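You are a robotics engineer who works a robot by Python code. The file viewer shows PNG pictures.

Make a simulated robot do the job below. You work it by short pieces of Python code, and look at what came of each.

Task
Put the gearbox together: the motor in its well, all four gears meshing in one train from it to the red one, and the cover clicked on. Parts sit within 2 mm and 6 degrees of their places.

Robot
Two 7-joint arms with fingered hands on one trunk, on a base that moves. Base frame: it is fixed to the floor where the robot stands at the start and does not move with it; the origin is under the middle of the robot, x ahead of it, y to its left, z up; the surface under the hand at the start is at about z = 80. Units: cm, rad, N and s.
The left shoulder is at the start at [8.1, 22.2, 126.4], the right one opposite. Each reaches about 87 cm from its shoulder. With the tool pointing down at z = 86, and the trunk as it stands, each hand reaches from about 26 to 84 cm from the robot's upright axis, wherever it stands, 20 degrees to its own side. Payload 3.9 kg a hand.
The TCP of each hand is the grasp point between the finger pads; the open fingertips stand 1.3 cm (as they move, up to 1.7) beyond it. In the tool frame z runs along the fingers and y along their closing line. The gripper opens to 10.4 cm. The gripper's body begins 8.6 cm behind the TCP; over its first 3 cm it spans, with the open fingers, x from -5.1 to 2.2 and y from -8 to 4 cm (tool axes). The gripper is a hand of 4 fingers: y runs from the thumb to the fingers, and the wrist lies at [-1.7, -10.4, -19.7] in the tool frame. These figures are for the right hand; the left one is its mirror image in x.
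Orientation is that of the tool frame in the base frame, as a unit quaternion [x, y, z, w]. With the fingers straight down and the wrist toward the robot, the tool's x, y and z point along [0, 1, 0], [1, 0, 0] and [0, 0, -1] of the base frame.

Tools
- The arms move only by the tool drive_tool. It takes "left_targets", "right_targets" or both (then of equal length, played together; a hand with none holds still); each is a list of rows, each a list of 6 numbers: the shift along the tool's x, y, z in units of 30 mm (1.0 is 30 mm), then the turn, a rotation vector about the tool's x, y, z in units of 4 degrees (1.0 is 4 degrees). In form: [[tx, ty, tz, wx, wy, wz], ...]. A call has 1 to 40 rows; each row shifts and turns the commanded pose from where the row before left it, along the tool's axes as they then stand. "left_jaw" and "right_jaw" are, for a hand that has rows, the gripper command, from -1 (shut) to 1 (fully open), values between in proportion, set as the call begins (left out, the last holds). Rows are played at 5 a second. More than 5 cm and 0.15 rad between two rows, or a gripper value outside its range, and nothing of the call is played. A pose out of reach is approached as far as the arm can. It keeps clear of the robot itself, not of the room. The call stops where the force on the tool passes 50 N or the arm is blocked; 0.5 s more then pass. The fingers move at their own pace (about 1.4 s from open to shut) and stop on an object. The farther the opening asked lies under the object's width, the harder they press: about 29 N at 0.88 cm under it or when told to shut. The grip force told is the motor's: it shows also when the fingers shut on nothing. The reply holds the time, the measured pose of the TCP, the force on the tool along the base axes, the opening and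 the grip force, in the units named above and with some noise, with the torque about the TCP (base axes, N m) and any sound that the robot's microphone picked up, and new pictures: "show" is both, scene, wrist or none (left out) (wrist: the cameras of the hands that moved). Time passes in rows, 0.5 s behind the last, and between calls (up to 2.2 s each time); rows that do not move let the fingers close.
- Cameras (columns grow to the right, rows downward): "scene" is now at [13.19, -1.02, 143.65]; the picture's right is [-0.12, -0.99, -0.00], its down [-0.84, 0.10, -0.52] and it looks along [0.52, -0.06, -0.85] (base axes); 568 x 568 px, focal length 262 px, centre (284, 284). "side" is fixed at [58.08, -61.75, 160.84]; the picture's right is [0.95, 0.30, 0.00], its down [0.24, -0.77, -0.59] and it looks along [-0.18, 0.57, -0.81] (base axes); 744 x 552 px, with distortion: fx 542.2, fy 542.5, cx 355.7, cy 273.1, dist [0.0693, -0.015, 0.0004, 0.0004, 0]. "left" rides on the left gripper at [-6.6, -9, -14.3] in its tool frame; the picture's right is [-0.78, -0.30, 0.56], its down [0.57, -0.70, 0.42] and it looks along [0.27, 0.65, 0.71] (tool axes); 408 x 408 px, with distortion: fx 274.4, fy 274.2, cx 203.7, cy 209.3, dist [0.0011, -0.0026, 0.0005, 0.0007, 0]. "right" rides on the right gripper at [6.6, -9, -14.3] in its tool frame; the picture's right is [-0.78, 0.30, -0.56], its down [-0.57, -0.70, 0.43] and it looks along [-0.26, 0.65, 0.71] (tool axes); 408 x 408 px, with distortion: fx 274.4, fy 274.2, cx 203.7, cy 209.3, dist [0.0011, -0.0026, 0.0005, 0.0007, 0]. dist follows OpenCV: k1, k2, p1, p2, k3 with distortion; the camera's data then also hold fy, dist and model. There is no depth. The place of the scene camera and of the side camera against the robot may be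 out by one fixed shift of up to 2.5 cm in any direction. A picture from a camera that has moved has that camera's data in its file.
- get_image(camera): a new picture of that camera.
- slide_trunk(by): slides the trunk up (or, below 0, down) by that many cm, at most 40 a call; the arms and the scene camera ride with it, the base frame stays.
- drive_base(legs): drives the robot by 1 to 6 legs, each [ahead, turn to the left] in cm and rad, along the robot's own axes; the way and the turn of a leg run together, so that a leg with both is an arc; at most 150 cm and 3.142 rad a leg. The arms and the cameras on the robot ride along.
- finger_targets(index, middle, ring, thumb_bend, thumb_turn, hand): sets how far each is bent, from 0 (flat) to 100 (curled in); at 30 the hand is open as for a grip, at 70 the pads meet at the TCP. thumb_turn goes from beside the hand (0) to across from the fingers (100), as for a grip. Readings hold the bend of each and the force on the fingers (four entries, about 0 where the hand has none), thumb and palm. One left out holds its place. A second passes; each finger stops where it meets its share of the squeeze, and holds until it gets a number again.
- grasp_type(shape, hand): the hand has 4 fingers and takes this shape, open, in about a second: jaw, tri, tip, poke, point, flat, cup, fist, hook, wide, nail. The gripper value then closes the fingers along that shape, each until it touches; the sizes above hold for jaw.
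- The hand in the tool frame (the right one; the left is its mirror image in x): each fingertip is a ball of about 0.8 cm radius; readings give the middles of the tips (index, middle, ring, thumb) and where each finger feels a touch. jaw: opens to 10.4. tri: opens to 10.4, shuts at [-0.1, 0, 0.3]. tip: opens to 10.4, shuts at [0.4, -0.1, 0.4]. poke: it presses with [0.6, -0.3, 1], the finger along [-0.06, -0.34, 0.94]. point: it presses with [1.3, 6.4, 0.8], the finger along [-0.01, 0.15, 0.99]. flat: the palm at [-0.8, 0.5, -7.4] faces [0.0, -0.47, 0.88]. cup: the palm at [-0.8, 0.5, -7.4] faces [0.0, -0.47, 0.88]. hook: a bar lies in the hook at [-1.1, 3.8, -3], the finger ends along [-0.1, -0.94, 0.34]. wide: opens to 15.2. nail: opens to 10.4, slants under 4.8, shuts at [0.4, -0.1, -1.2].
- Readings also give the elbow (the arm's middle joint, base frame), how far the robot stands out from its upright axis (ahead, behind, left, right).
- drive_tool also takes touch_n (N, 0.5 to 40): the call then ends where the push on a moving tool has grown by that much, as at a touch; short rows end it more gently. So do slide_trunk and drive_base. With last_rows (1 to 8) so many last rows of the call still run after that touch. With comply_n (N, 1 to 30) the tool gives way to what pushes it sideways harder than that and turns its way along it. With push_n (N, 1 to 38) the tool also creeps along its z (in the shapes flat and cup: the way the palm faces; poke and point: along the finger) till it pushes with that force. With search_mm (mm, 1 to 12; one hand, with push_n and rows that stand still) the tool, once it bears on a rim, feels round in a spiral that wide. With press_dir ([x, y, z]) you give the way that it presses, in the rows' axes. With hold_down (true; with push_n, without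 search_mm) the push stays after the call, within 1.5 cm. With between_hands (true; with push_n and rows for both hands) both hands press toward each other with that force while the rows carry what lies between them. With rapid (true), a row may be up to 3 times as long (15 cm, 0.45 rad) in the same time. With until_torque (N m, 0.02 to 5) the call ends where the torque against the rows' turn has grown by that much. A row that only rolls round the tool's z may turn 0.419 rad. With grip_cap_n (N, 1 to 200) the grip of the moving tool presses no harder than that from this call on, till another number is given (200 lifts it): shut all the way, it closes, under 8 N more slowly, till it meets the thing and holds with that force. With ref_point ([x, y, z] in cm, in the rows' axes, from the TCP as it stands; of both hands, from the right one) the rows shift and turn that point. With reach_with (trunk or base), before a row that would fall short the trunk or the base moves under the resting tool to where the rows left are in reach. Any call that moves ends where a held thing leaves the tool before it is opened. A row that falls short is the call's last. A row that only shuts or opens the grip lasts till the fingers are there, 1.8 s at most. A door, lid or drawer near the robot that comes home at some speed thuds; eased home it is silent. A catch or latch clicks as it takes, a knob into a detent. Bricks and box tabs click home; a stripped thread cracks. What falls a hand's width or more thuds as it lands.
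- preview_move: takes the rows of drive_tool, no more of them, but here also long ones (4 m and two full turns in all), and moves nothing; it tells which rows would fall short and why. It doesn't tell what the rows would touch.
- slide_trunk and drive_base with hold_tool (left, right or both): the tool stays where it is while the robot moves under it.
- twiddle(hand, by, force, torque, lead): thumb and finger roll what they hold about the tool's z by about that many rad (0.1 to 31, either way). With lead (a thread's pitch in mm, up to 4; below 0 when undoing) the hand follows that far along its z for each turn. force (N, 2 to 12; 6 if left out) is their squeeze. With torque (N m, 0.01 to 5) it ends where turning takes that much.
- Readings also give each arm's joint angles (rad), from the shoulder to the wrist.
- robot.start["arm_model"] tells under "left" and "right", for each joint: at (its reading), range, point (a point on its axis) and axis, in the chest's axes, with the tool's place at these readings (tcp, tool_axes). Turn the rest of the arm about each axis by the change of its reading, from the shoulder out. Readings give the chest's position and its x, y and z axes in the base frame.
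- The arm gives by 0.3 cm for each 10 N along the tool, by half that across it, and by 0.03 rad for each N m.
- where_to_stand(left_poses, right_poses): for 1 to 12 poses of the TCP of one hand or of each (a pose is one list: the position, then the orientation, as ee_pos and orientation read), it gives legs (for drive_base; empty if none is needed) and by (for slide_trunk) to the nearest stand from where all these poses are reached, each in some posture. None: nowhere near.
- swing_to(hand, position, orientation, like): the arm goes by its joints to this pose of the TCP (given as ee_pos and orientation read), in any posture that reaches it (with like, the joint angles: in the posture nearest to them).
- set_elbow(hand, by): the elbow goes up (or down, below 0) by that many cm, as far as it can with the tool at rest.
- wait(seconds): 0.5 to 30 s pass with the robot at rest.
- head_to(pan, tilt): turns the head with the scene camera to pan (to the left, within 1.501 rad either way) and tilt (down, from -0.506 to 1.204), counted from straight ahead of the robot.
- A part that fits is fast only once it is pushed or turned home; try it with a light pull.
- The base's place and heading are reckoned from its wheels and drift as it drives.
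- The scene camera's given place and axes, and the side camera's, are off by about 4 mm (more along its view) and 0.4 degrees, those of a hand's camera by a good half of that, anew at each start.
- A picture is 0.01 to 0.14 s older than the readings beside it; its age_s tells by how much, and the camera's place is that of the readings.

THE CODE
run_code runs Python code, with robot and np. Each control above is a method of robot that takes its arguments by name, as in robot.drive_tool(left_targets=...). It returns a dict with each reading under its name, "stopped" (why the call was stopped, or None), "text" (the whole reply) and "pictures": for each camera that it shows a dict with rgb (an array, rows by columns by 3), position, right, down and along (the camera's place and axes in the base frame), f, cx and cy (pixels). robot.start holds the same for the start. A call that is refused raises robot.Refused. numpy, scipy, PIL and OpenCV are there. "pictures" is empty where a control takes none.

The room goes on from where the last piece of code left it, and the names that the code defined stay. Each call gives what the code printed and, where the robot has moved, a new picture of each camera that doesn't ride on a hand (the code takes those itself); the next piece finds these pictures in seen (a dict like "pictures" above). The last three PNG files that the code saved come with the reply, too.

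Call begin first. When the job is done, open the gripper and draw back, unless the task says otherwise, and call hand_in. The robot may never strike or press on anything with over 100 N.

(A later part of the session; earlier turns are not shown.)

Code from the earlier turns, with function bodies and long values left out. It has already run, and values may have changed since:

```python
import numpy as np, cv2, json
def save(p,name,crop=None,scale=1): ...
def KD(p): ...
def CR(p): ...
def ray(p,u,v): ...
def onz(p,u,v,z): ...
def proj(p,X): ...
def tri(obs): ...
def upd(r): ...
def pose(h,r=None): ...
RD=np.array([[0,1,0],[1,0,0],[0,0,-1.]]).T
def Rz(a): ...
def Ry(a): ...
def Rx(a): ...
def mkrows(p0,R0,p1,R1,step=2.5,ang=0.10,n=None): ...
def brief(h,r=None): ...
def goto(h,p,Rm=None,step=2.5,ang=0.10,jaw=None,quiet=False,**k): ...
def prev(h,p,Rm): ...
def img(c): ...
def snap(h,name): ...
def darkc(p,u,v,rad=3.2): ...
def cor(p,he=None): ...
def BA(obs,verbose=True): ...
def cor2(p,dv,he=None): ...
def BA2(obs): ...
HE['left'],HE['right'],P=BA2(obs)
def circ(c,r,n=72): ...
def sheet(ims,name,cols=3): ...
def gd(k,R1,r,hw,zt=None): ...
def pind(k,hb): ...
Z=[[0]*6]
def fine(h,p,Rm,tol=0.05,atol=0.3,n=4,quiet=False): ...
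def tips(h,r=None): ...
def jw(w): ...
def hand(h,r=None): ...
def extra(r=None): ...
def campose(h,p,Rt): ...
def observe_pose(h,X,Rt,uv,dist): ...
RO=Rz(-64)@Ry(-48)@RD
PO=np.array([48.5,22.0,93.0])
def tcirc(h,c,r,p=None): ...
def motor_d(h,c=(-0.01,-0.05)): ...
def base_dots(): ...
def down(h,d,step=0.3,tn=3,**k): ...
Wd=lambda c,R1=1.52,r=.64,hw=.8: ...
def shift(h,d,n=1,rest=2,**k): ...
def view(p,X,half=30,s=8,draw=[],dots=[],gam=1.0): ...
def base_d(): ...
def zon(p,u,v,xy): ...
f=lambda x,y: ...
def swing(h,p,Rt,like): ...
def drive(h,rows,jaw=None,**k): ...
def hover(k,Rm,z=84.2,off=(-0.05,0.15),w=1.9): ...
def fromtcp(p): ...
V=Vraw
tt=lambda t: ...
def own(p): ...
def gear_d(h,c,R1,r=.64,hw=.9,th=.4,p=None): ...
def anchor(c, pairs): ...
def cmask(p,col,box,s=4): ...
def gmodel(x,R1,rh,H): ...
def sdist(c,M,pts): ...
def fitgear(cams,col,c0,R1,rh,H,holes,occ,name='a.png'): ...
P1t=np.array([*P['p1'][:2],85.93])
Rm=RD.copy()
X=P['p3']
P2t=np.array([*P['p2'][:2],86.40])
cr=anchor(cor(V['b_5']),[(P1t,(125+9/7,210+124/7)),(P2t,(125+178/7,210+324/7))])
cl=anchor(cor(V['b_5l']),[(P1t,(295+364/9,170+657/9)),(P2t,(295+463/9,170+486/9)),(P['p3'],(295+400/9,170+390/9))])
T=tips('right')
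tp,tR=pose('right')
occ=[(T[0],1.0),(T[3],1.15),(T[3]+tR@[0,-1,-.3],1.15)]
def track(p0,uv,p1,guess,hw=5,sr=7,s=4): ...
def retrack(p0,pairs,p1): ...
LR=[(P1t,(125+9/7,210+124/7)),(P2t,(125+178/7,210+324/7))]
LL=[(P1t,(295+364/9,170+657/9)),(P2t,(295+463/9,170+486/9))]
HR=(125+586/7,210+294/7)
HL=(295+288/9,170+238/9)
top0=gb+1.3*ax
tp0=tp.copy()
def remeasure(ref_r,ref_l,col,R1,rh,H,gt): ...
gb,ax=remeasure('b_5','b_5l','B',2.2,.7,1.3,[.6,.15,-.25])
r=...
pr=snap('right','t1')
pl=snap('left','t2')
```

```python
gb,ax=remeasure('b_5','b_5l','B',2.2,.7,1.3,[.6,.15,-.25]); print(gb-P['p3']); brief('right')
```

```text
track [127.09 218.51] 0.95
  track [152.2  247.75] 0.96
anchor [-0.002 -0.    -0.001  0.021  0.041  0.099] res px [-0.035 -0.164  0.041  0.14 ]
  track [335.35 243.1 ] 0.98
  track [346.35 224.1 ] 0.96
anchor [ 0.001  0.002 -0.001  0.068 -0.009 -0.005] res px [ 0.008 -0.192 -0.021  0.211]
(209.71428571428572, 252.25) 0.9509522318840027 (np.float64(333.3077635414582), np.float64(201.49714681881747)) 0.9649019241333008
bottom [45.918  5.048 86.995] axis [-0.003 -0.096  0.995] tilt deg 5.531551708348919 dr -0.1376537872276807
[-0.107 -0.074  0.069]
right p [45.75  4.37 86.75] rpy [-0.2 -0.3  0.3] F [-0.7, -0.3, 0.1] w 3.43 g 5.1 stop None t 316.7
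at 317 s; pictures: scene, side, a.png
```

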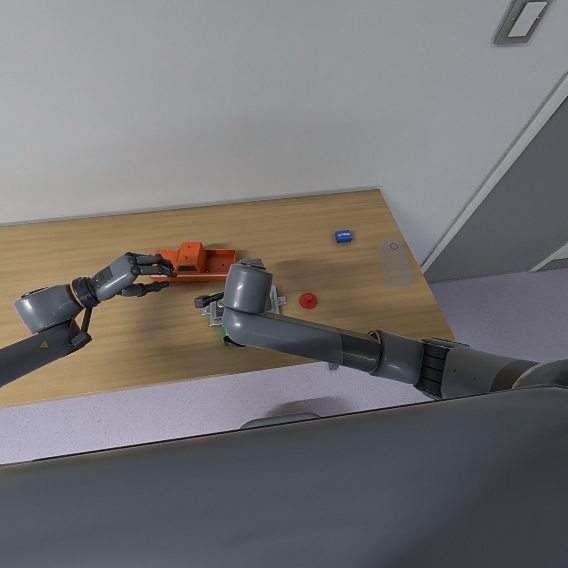

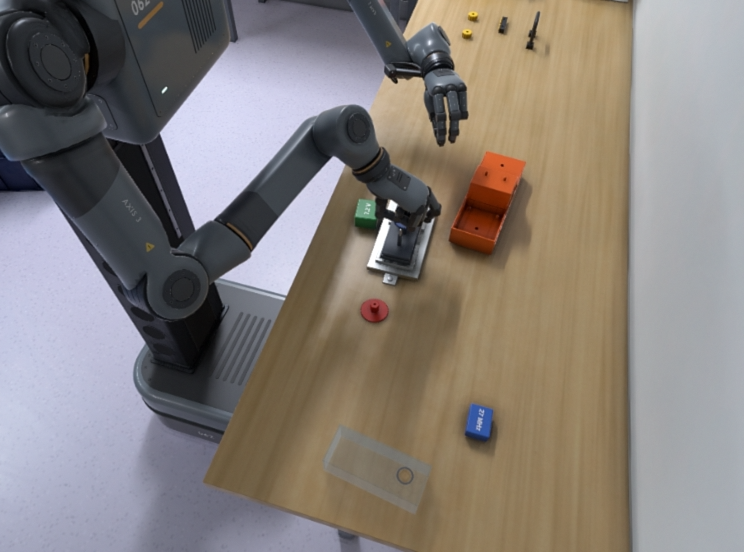

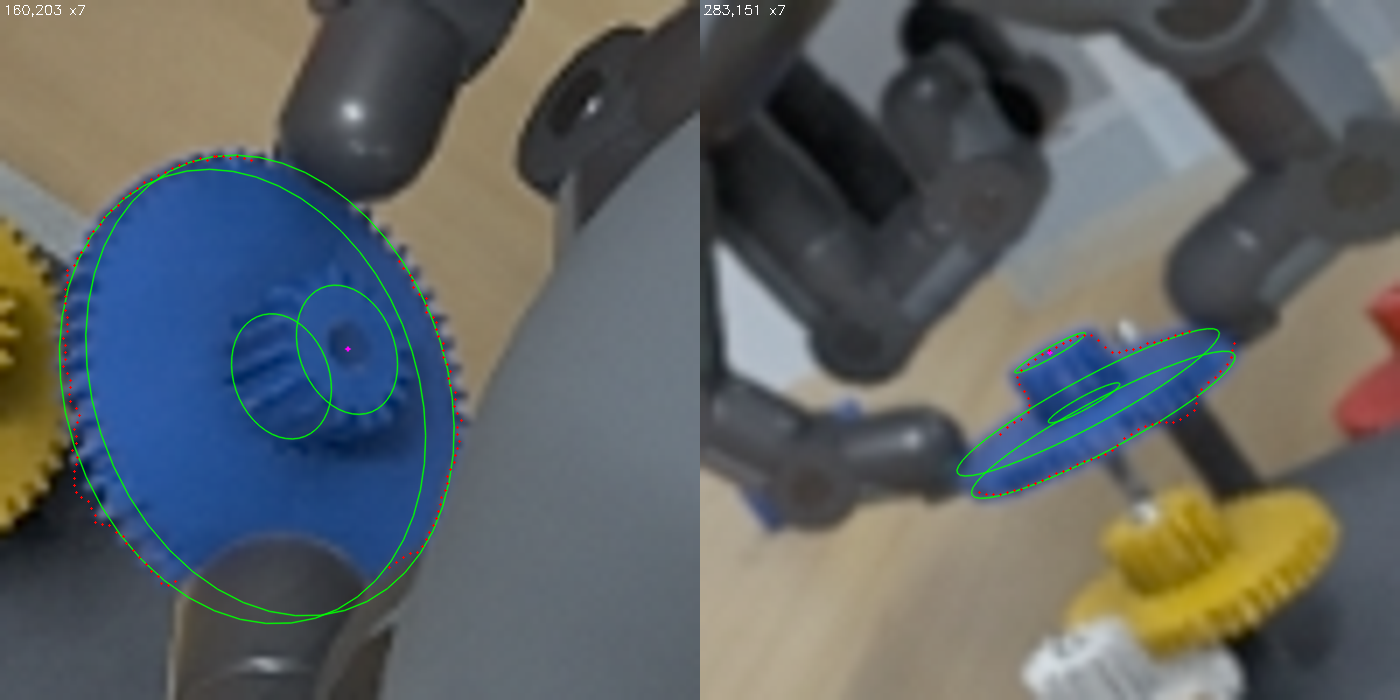

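```python
shift('right',[0.13,0.07,0.0],2); hand('right')
r=down('right',0.5,step=0.07,tn=1.8); hand('right')
gb,ax=remeasure('b_5','b_5l','B',2.2,.7,1.3,[.6,.15,-.25]); print(gb-P['p3']); brief('right'); hand('right')
```

```text
right p [45.89  4.27 86.76] rpy [-0.2 -0.3  0.3] F [-0.3, -0.3, -0.4] w 3.43 g 5.0 stop None t 317.6
  tips [[0.89, 2.35, -1.2], [-1.04, -0.31, -5.64], [-2.92, -0.4, -6.33], [0.01, -2.61, -1.33]] ff [4.4, 0.0, 0.0, 0.0, 4.3, 0.1] w 3.43 g 5.0 meanF [0.15, 0.6, 0.3] T [0.0, -0.05, -0.01]
right p [46.02  4.58 86.41] rpy [-0.2 -0.3  0.3] F [0.2, 0.4, -0.5] w 3.43 g 4.4 stop None t 319.4
  tips [[0.89, 2.35, -1.2], [-1.04, -0.31, -5.64], [-2.92, -0.4, -6.33], [0.01, -2.61, -1.33]] ff [4.1, 0.0, 0.0, 0.0, 4.2, 0.0] w 3.43 g 4.4 meanF None T [-0.02, 0.0, 0.0]
  track [130.47 219.08] 0.96
  track [156.23 248.95] 0.94
anchor [-0.001  0.002 -0.002 -0.02   0.153  0.014] res px [ 0.038 -0.15  -0.064  0.127]
  track [335.46 243.01] 0.99
  track [346.46 224.01] 0.94
anchor [ 0.001  0.002 -0.001  0.068 -0.009 -0.005] res px [ 0.008 -0.192 -0.021  0.211]
(209.21428571428572, 252.0) 0.9470550417900085 (np.float64(333.6547712470244), np.float64(205.26046672257905)) 0.9755517840385437
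bottom [46.032  5.242 86.631] axis [ 0.013 -0.109  0.994] tilt deg 6.316448188270064 dr -0.13010852097427617
[ 0.007  0.12  -0.294]
right p [46.02  4.58 86.4 ] rpy [-0.2 -0.3  0.3] F [0.1, 0.5, 0.5] w 3.43 g 4.8 stop None t 320.8
  tips [[0.89, 2.35, -1.2], [-1.04, -0.31, -5.64], [-2.92, -0.4, -6.33], [0.01, -2.61, -1.33]] ff [4.1, 0.0, 0.0, 0.0, 4.2, 0.1] w 3.43 g 4.8 meanF [-0.06, 0.24, -0.19] T [0.0, -0.03, -0.02]
at 321 s; pictures: scene, side, a.png
```

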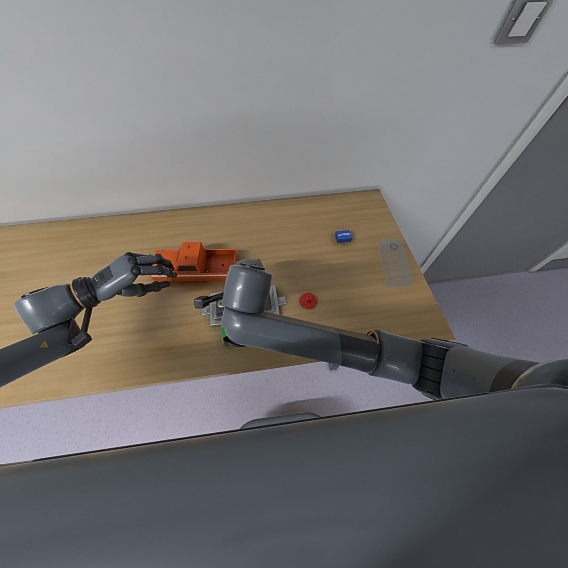

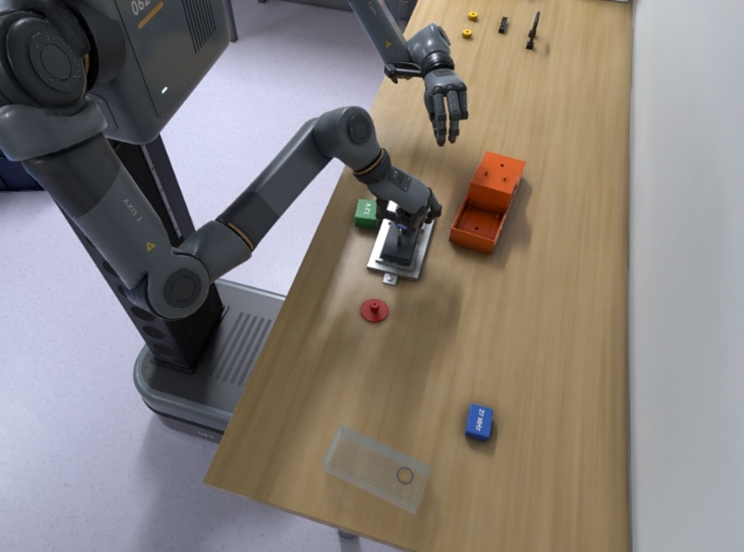

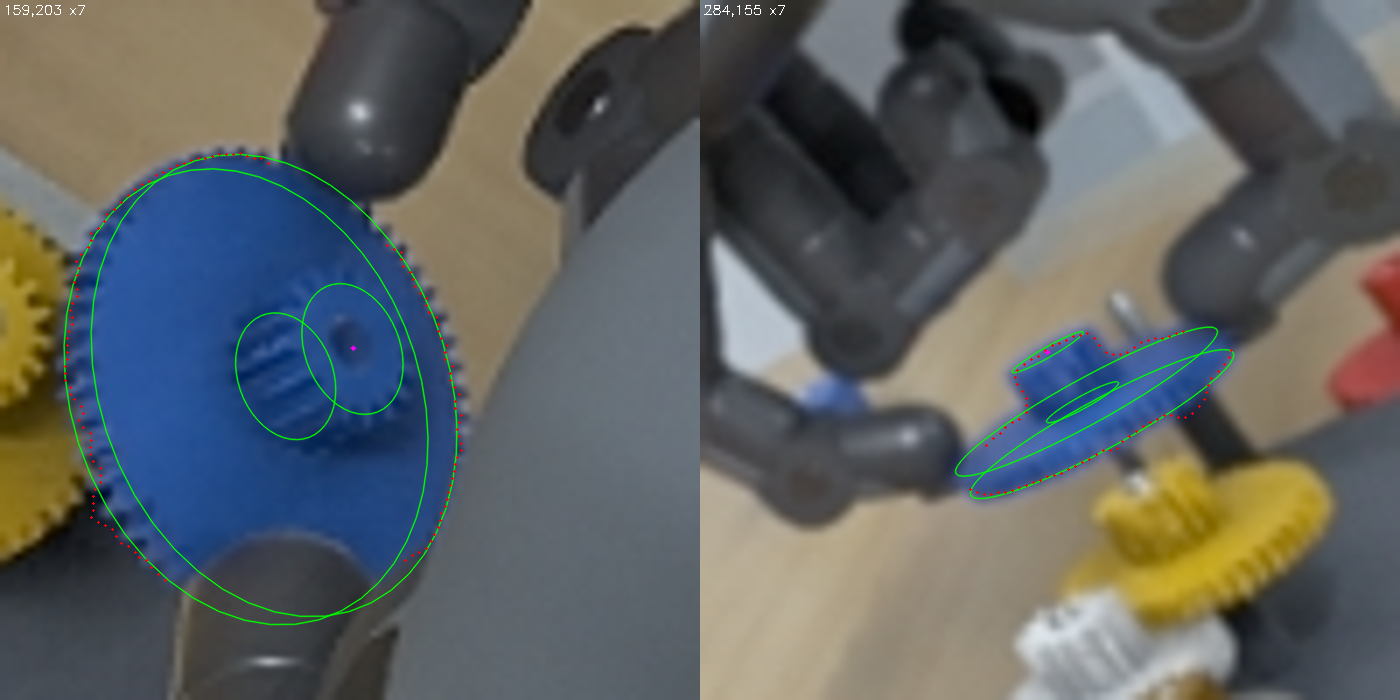

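```python
r=down('right',1.4,step=0.07,tn=2); hand('right'); extra()
pr=snap('right','t1'); pl=snap('left','t2'); brief('right'); hand('right')
sheet([view(own(pr),X,50,7,gam=.8),view(cor(pl),X+[0,0,.5],40,9,gam=.8)],'a.png',2)
```

```text
right p [45.9   4.5  85.26] rpy [-0.2 -0.3  0.3] F [1.9, 0.5, 1.0] w 3.38 g 5.1 stop stopped in row 18 (right hand): the force on the tool changed by as much as was asked; the commanded pose now lies on the row's line, as far along as the tool got t 324.9
  tips [[0.89, 2.35, -1.2], [-1.04, -0.31, -5.64], [-2.92, -0.4, -6.33], [0.01, -2.61, -1.33]] ff [4.7, 0.0, 0.0, 0.1, 4.6, 0.1] w 3.38 g 5.1 meanF None T [-0.03, 0.01, 0.03]
  > right_touch: [[0.66, 1.95, -0.52], -, -, [-0.07, -2.0, -0.61]]
  > stopped in row 18 (right hand): the force on the tool changed by as much as was asked; the commanded pose now lies on the row's line, as far along as the tool got
right p [45.9   4.51 85.26] rpy [-0.2 -0.3  0.3] F [-0.2, 0.0, 1.4] w 3.39 g 5.3 stop None t 326.3
  tips [[0.89, 2.35, -1.2], [-1.04, -0.31, -5.64], [-2.92, -0.4, -6.33], [0.01, -2.61, -1.33]] ff [4.6, 0.1, 0.0, 0.0, 4.5, 0.0] w 3.39 g 5.3 meanF [0.2, -0.19, 0.58] T [-0.01, 0.01, -0.05]
at 326 s; pictures: scene, side, a.png
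```

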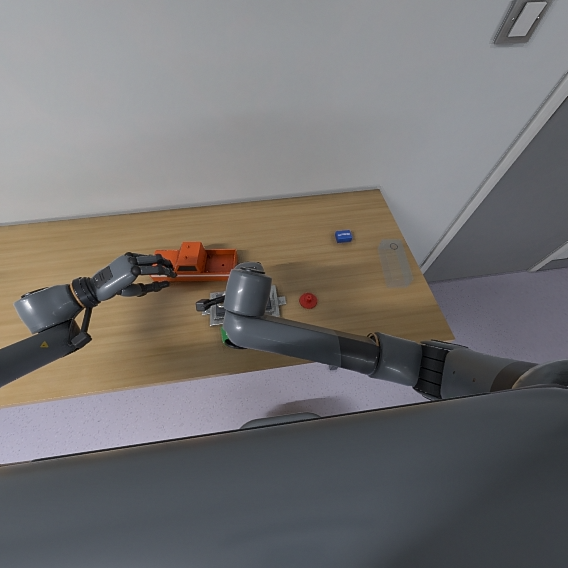

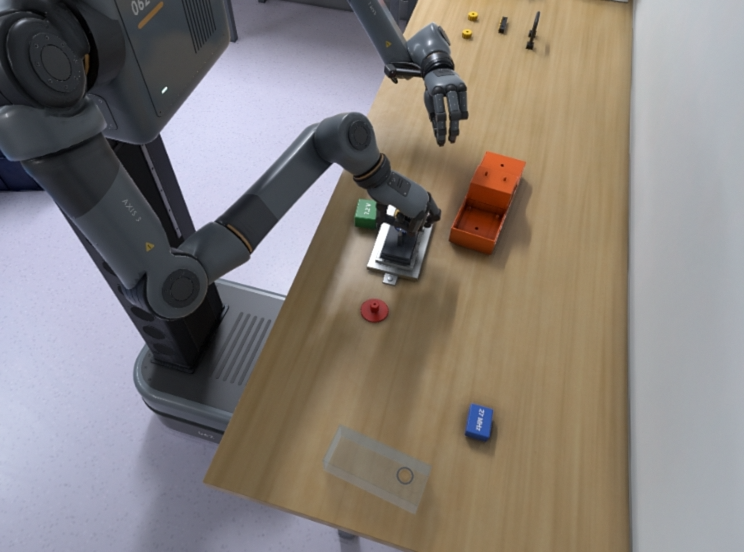

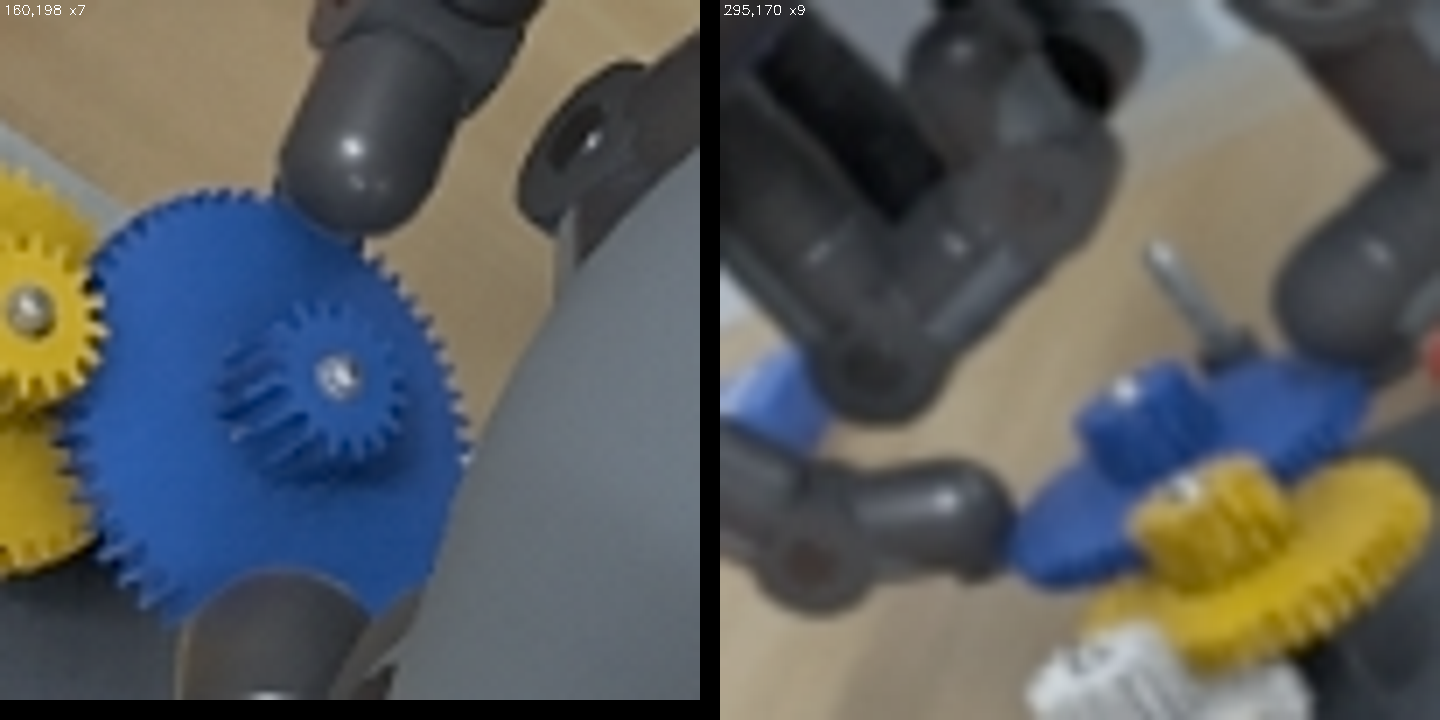

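```python
r=drive('right',Z*4,jw(4.8)); hand('right'); brief('right')
r=down('right',-2,step=0.4,tn=None); r=down('right',-3.5,step=1,tn=None)
pr=snap('right','b_8'); pl=snap('left','b_8l')
sheet([view(own(pr),X,45,8,gam=.8),view(cor(pl),X,40,9,gam=.8)],'a.png',2)
goto('right',[44.8,-11.2,91],Rm)
upd(robot.grasp_type(shape='tri',hand='right'))
goto('right',[44.7,-11.2,84.5],Rm,step=1.5,jaw=jw(3.5))
pr=snap('right','h'); hand('right'); brief('right')
c=own(pr); u,v=proj(c,[44.8,-11.25,82.1]); 
sheet([view(c,(u,v),60,8,[],[tips('right')])],'b.png')
```

```text
tips [[1.01, 3.09, -1.17], [-1.14, -0.3, -4.68], [-3.04, -0.71, -5.46], [0.12, -3.19, -1.29]] ff [0.0, 0.1, 0.1, 0.1, 0.0, 0.0] w 4.74 g 0.1 meanF [0.12, 0.12, 0.1] T [0.0, 0.05, -0.01]
right p [45.93  4.35 85.34] rpy [-0.2 -0.3  0.3] F [0.3, 0.5, 1.3] w 4.74 g 0.1 stop None t 328.1
right p [45.98  4.53 87.3 ] rpy [-0.2 -0.5  0.2] F [-0.5, 0.3, -0.5] w 4.74 g 0.0 stop None t 329.4
right p [46.07  4.31 90.78] rpy [-0.  -0.3  0.3] F [-0.9, -0.1, 0.1] w 4.74 g 0.1 stop None t 330.7
right p [ 44.79 -11.01  91.12] rpy [ 0.1  0.1 -0.2] F [0.5, -0.4, 0.4] w 4.74 g 0.1 stop None t 333.9
right p [ 44.73 -11.31  84.35] rpy [ 0.   0.  -0.3] F [0.0, 0.2, -0.7] w 3.7 g 0.0 stop None t 336.3
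  tips [[0.86, 2.57, 0.37], [-1.11, 2.58, 0.4], [-3.04, -0.71, -5.46], [-0.03, -2.63, 0.27]] ff [0.1, 0.0, 0.1, 0.0, 0.1, 0.0] w 3.6 g 0.0 meanF [0.31, -0.07, -0.03] T [0.01, 0.03, 0.03]
right p [ 44.74 -11.3   84.31] rpy [ 0.   0.  -0.3] F [-0.6, -0.4, 1.2] w 3.6 g 0.0 stop None t 337.0
at 337 s; pictures: scene, side, a.png, b.png
```

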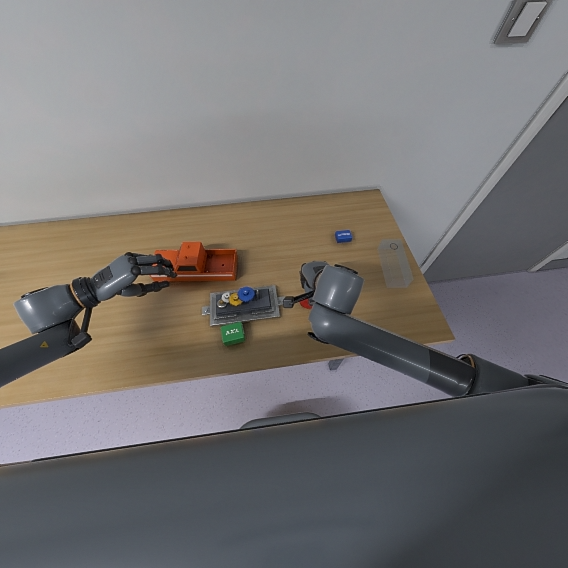

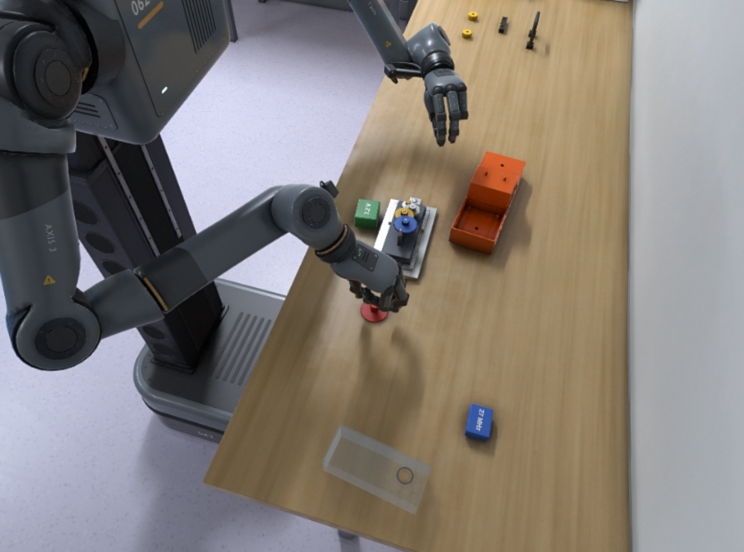

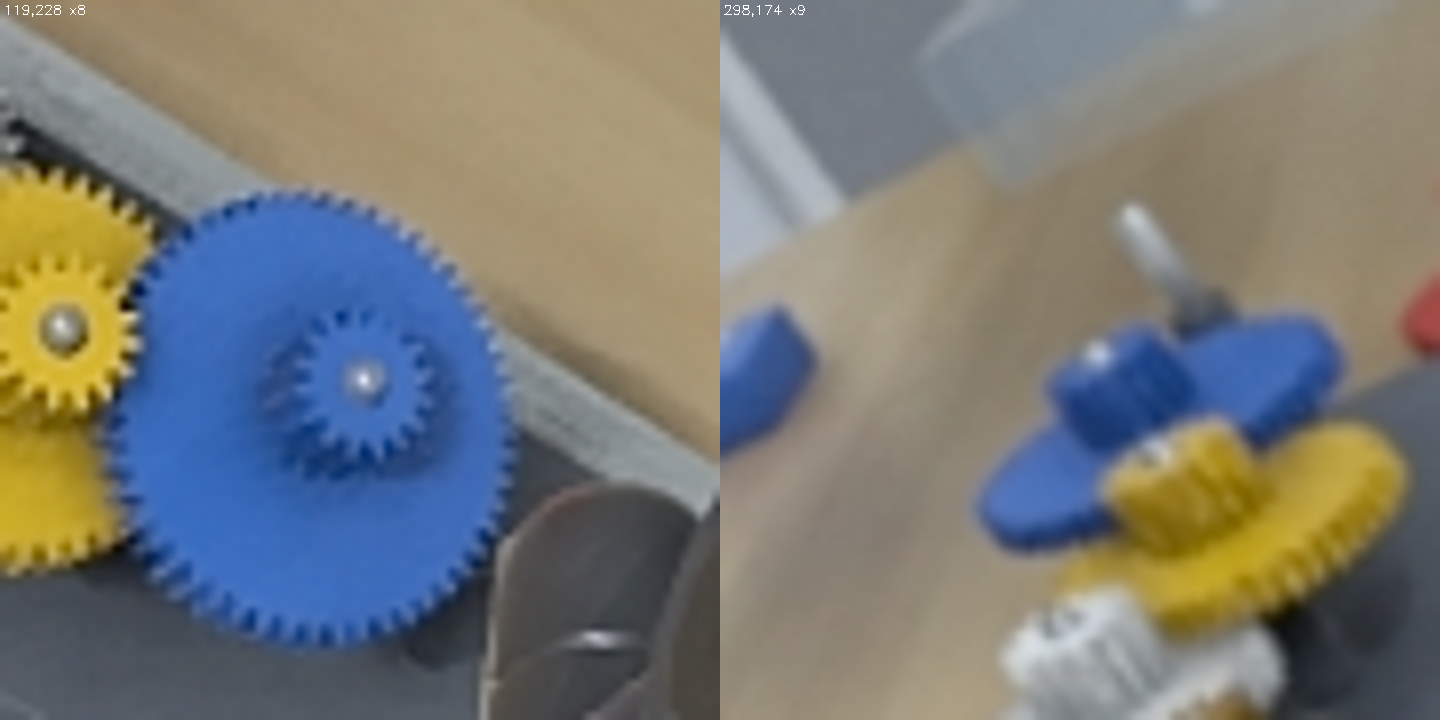

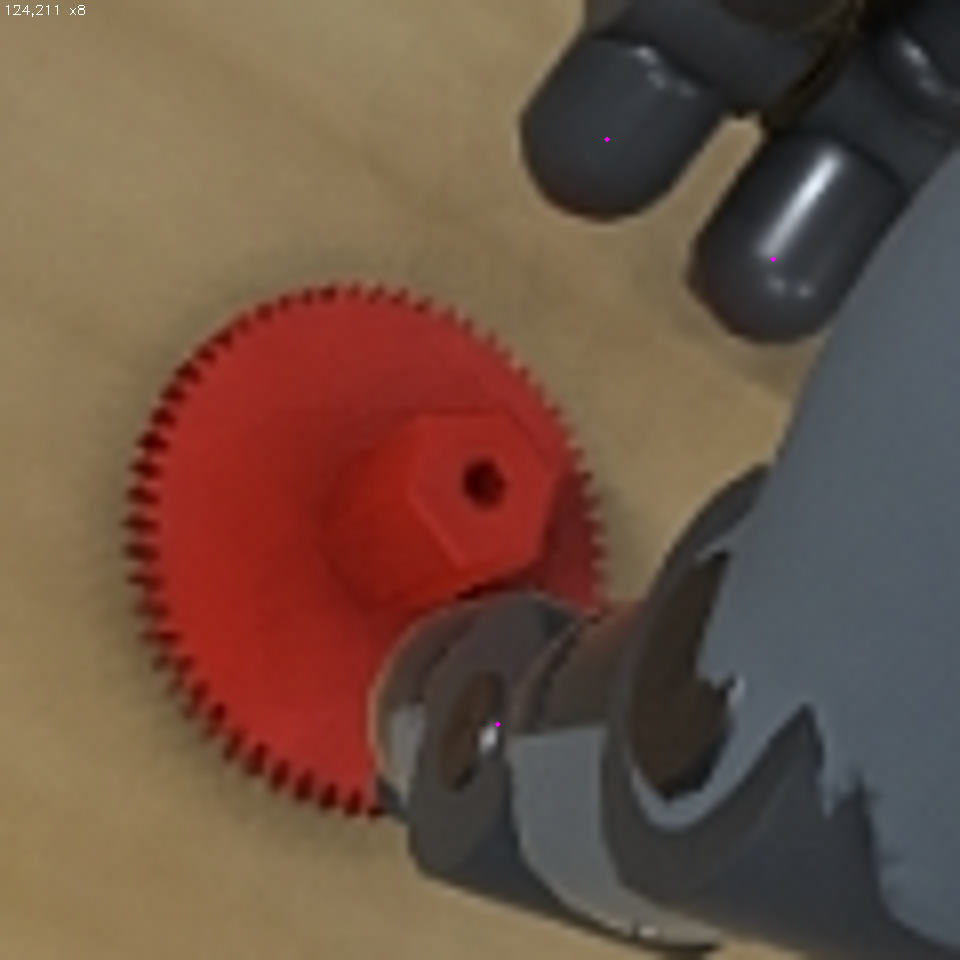

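```python
g=lambda x,y:onz(c,124+x/8,211+y/8,82.1)
Xh=g(483,483); print(Xh)
cs=[g(*q)-Xh for q in [(415,420),(508,410),(560,478),(545,548),(463,568),(410,495)]]
print([ (round(np.degrees(np.arctan2(q[1],q[0])),1),round(np.hypot(*q[:2]),2)) for q in cs])
a=np.angle(np.mean([np.exp(6j*np.arctan2(q[1],q[0])) for q in cs]))/6; print('corner dir',np.degrees(a))
for hw in (1.3,1.5,1.7): pass
sheet([view(c,Xh,50,7,[circ(Xh-[0,0,hw],2.52)]) for hw in (1.4,1.7)],'a.png')
```

```text
[ 44.802 -11.306  82.1  ]
[(np.float64(78.9), np.float64(0.84)), (np.float64(2.4), np.float64(0.76)), (np.float64(-56.0), np.float64(0.83)), (np.float64(-105.2), np.float64(0.81)), (np.float64(-171.8), np.float64(0.8)), (np.float64(128.7), np.float64(0.76))]
corner dir 9.330425296347086
at 337 s; pictures: a.png
```

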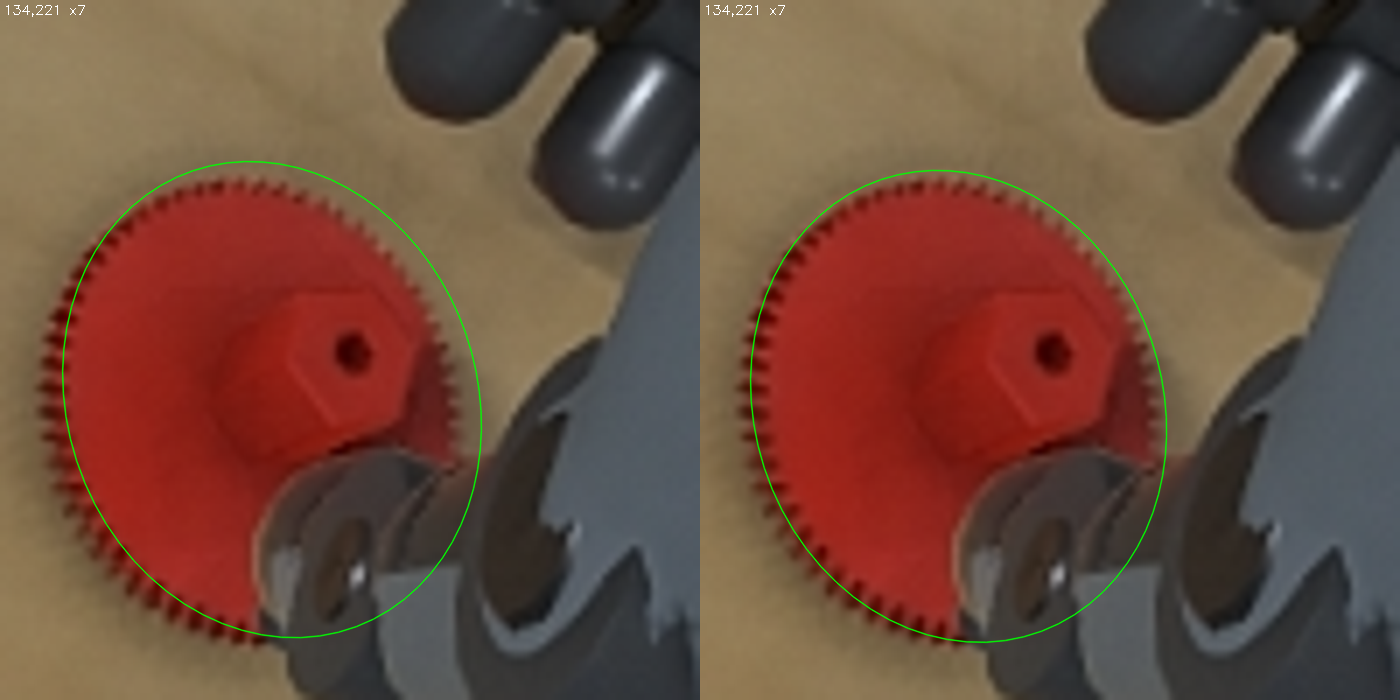

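```python
Xh=onz(c,124+483/8,211+483/8,82.2)
Rm=Rz(39)@RD; t=np.array([Xh[0],Xh[1],0])-Rm@np.array([-0.08,0.1,0])
goto('right',t+[0,0,84.3],Rm,jaw=jw(2.4)); goto('right',t+[0,0,82.7],Rm,step=0.4,touch_n=2); goto('right',t+[0,0,81.95],Rm,step=0.15,touch_n=2); print('want',t); hand('right')
pr0=snap('right','r_1')
r=drive('right',Z*5,-1,grip_cap_n=6); brief('right'); hand('right'); extra()
pr1=snap('right','r_2'); hand('right')
r=down('right',-0.8,step=0.4,tn=None); hand('right'); extra()
upd(robot.wait(seconds=4)); pr2=snap('right','r_4'); hand('right'); extra(); brief('right')
sheet([view(own(p),(190,265),48,5,[],[]) for p in (pr0,pr1,pr2)],'a.png')
```

```text
right p [ 44.55 -11.27  84.35] rpy [-0.   0.1 39.6] F [0.2, 0.0, 0.3] w 2.43 g 0.1 stop None t 338.9
right p [ 44.45 -11.2   82.7 ] rpy [-0.   0.1 38.9] F [0.1, -0.7, -0.4] w 2.43 g 0.1 stop None t 340.4
right p [ 44.78 -11.21  82.06] rpy [ 0.4 -0.2 39.1] F [-0.4, -0.6, 0.0] w 2.43 g 0.1 stop None t 342.0
want [ 44.619 -11.265   0.   ]
  tips [[0.86, 2.03, 0.38], [-1.05, 1.99, 0.47], [-3.04, -0.71, -5.46], [-0.03, -2.07, 0.33]] ff [0.0, 0.1, 0.0, 0.1, 0.0, 0.1] w 2.43 g 0.1 meanF None T [0.0, -0.03, -0.01]
right p [ 44.79 -11.2   82.08] rpy [ 0.4 -0.2 39.1] F [0.5, 0.1, -0.2] w 0.85 g 6.3 stop None t 344.9
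  tips [[0.65, 0.87, 0.4], [-1.12, 1.22, 0.44], [-2.98, -0.58, -6.3], [0.01, -1.26, 0.18]] ff [2.4, 3.4, 0.1, 0.1, 4.8, 0.0] w 0.85 g 6.3 meanF [0.12, 0.08, 0.15] T [-0.02, -0.01, -0.01]
  > right_touch: [[0.25, 0.53, 0.37], [-0.83, 0.68, 0.34], -, [-0.08, -0.62, 0.22]]
  tips [[0.65, 0.87, 0.4], [-1.12, 1.22, 0.44], [-2.98, -0.52, -6.37], [0.01, -1.26, 0.18]] ff [2.4, 3.3, 0.0, 0.0, 4.8, 0.0] w 0.85 g 6.3 meanF [0.17, 0.17, -0.06] T [-0.04, 0.01, 0.02]
right p [ 44.62 -11.33  82.88] rpy [ 0.4 -0.2 39.1] F [0.5, 0.5, -0.2] w 0.84 g 6.0 stop None t 346.5
  tips [[0.65, 0.87, 0.4], [-1.12, 1.22, 0.44], [-2.98, -0.52, -6.37], [0.01, -1.26, 0.18]] ff [2.4, 3.2, 0.0, 0.0, 4.8, 0.0] w 0.84 g 6.0 meanF None T [-0.02, 0.05, 0.01]
  > right_touch: [[0.33, 0.5, 0.39], [-0.81, 0.71, 0.38], -, [-0.16, -0.56, 0.28]]
  tips [[0.65, 0.87, 0.4], [-1.12, 1.22, 0.44], [-2.98, -0.53, -6.28], [-0.07, -1.25, 0.34]] ff [1.9, 2.9, 0.1, 0.1, 3.7, 0.0] w 0.67 g 3.8 meanF [-0.43, -0.32, -0.22] T [-0.02, 0.01, 0.01]
  > right_touch: [[0.34, 0.44, 0.36], [-0.8, 0.73, 0.38], -, [-0.12, -0.59, 0.32]]
right p [ 44.63 -11.32  82.87] rpy [ 0.4 -0.2 39.1] F [-0.8, 0.6, 0.5] w 0.67 g 3.8 stop None t 351.2
at 351 s; pictures: scene, side, a.png
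```

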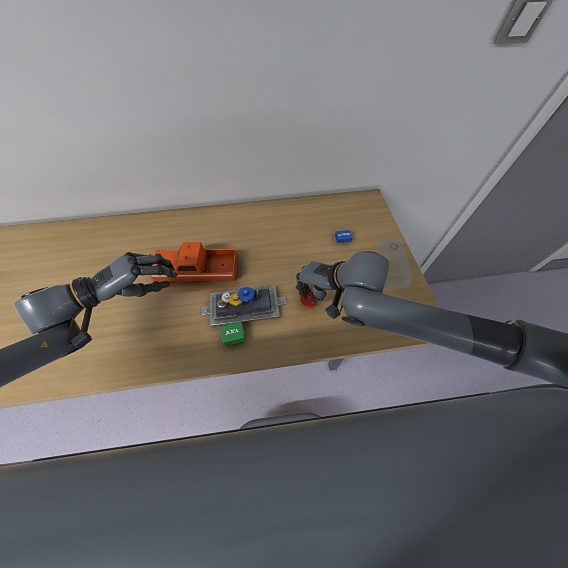

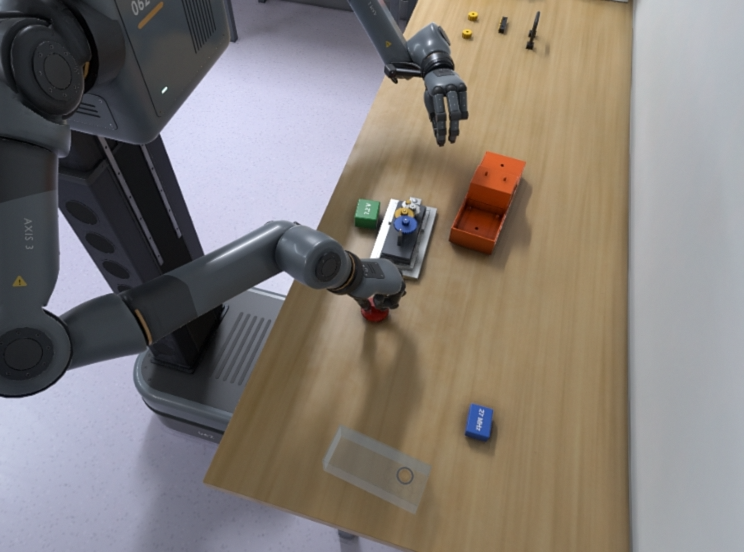

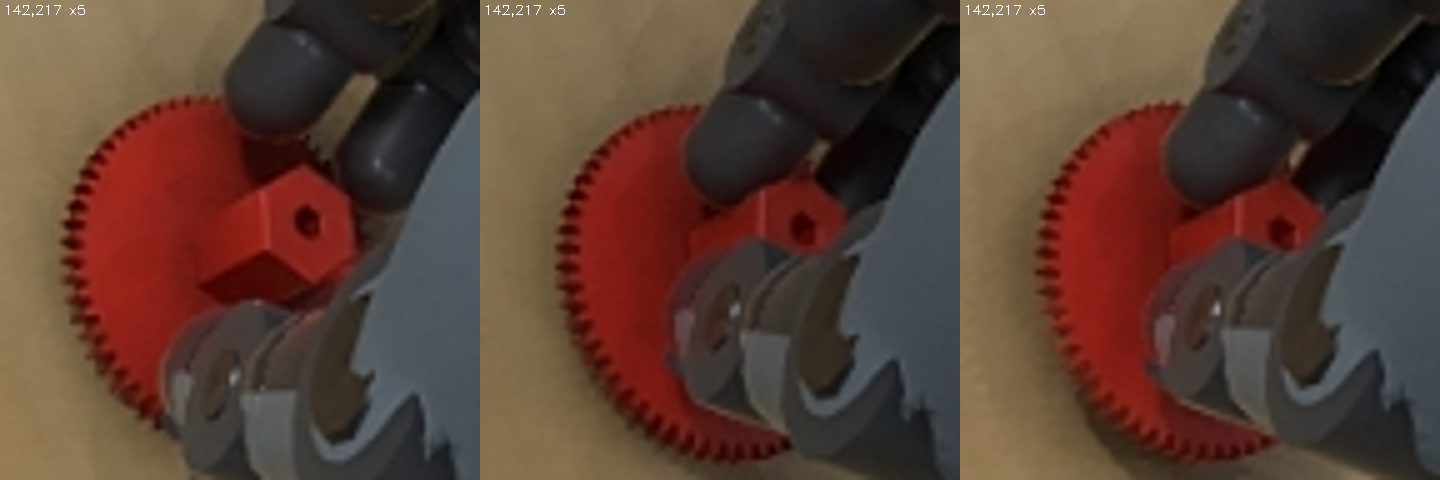

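```python
r=down('right',-3,step=0.8,tn=None); r=down('right',-7.5,step=1.5,tn=None); hand('right')
goto('left',PO+[0,-5.5,0.8],RO)
Rm=Rz(3)@RD; gr=np.array([-0.25,0.1,2.05]); t=np.array([P['p4'][0]-0.15,P['p4'][1]-0.15,0])-Rm@np.array([gr[0],gr[1],0])
goto('right',t+[0,0,93],Rm,step=1.5); goto('right',t+[0,0,91],Rm,step=0.8); goto('right',t+[0,0,90.3],Rm,step=0.3)
pr=snap('right','r_5'); pl=snap('left','r_5l'); brief('right'); hand('right'); extra()
X=P['p4']
sheet([view(cor(pr),X+[-.5,1.5,0],50,7,[],base_dots(),0.7),view(cor(pl),X+[0,0,0],45,8,[],base_dots(),0.7)],'a.png',2)
```

```text
right p [ 44.69 -11.2   85.73] rpy [ 0.3 -0.4 39.1] F [-0.5, 1.3, 0.8] w 0.67 g 4.2 stop None t 352.2
right p [ 44.58 -11.5   93.32] rpy [ 0.4 -0.3 39. ] F [-0.1, -0.3, -0.4] w 0.58 g 4.2 stop None t 353.6
  tips [[0.73, 0.92, 0.42], [-1.12, 1.22, 0.44], [-3.04, -0.42, -6.19], [-0.07, -1.25, 0.34]] ff [1.4, 3.0, 0.0, 0.0, 3.5, 0.1] w 0.58 g 4.2 meanF None T [0.01, 0.01, 0.02]
left p [48.39 16.22 93.74] rpy [ -0.5 -48.  -63.6] F [-0.4, 0.1, 0.3] w 1.98 g 0.1 stop None t 354.7
right p [45.5   2.27 92.94] rpy [-0.2  0.2  2.9] F [0.3, -0.3, 0.5] w 0.58 g 4.3 stop None t 357.2
right p [45.63  2.27 90.99] rpy [-0.2  0.2  3.2] F [0.0, 0.5, 0.5] w 0.58 g 4.8 stop None t 358.1
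right p [45.59  2.17 90.41] rpy [ 0.2 -0.2  2.8] F [0.3, -0.2, -0.2] w 0.58 g 4.6 stop None t 359.2
right p [45.61  2.19 90.39] rpy [ 0.3 -0.5  2.8] F [0.5, -0.2, -0.2] w 0.58 g 4.8 stop None t 360.6
  tips [[0.73, 0.92, 0.42], [-1.12, 1.22, 0.44], [-3.04, -0.42, -6.19], [-0.07, -1.25, 0.34]] ff [1.4, 3.0, 0.0, 0.1, 3.5, 0.0] w 0.58 g 4.8 meanF [0.3, -0.19, -0.31] T [0.01, 0.02, -0.02]
  > right_touch: [[0.28, 0.56, 0.37], [-0.84, 0.56, 0.41], -, [-0.17, -0.6, 0.35]]
at 361 s; pictures: scene, side, a.png
```

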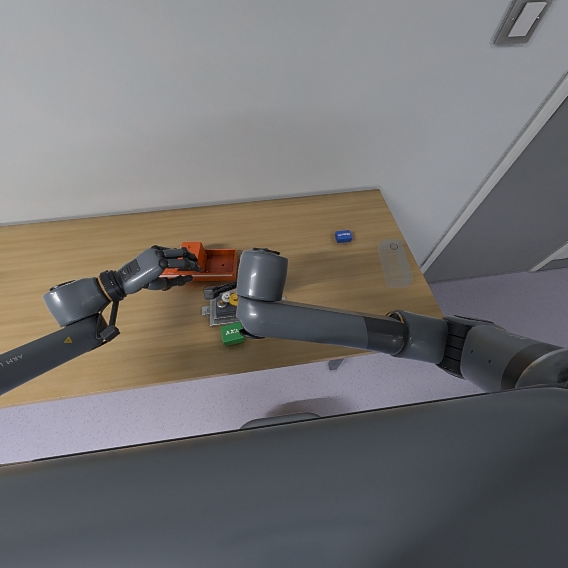

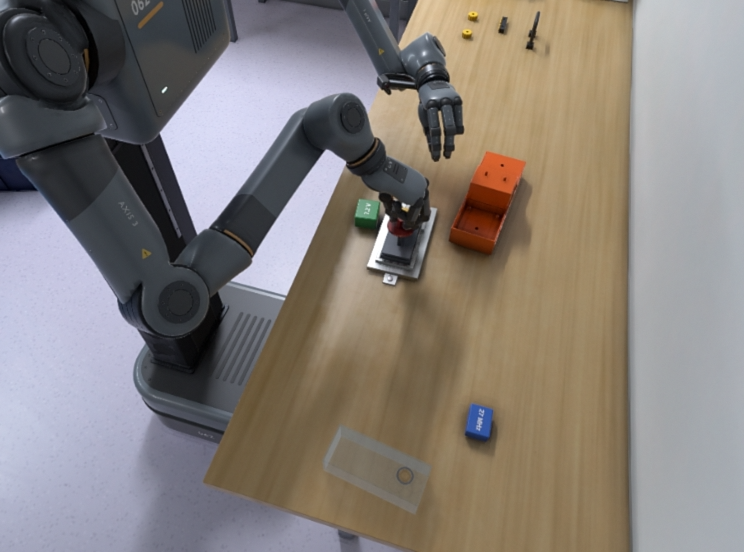

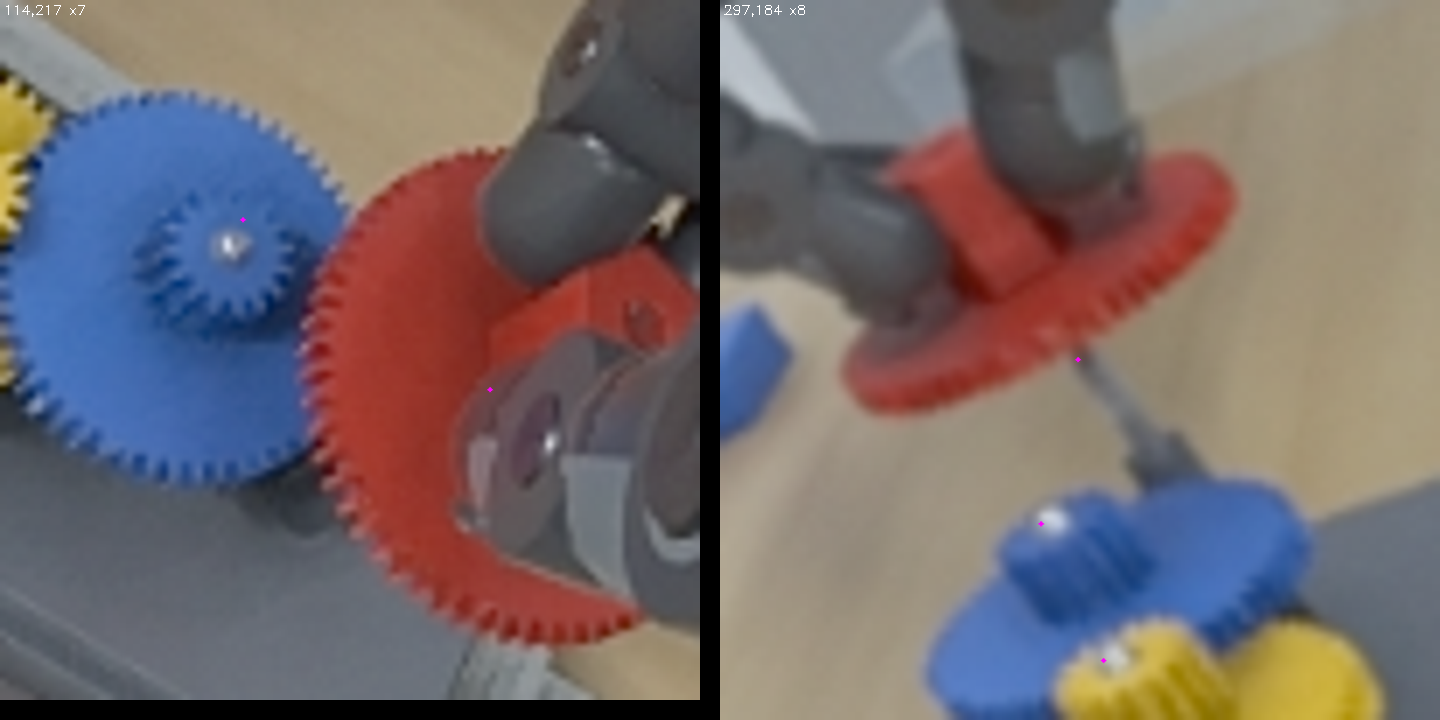

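```python
P3t=np.array([*P['p3'][:2],86.89])
LR=[(P3t,(114+231/7,217+245/7))]; LL=[(P3t,(297+331/8,184+519/8)),(P2t,(297+397/8,184+656/8))]
HR=(114+644/7,217+322/7)
def redfit(pr,pl,LRn,LLn):
    cr=anchor(cor(pr),LRn); cl=anchor(cor(pl),LLn); T=tips('right'); tp,tR=pose('right')
    occ=[(T[0],1.1),(T[1],1.1),(T[3],1.2)]+[(tp+tR@np.array(q),1.3) for q in [(0,-1.9,-1.2),(0,-2.6,-2.6),(0,-3,-4)]]+[(tp+tR@np.array(q),1.0) for q in [(0.8,1.8,-.8)]]
    hr_,m=track(V['r_5'],HR,pr,HR,6)
    return fitgear([cr,cl],'Rr',tp+tR@np.array([-0.1,0.3,2.05]),2.48,.78,2.2,[hr_,None],occ)
gb,ax=redfit(V['r_5'],V['r_5l'],LR,LL); print(gb-P['p4'])
```

```text
anchor [-0.004 -0.002 -0.     0.155  0.038  0.079] res px [ 0.019 -0.046]
anchor [ 0.001  0.001 -0.001  0.069  0.046 -0.014] res px [ 0.07  -0.072 -0.082  0.084]
bottom [45.85   2.113 87.997] axis [ 0.078 -0.135  0.988] tilt deg 8.969487230867538 dr -0.09422301911806422
[0.075 0.013 0.566]
at 361 s; pictures: a.png
```

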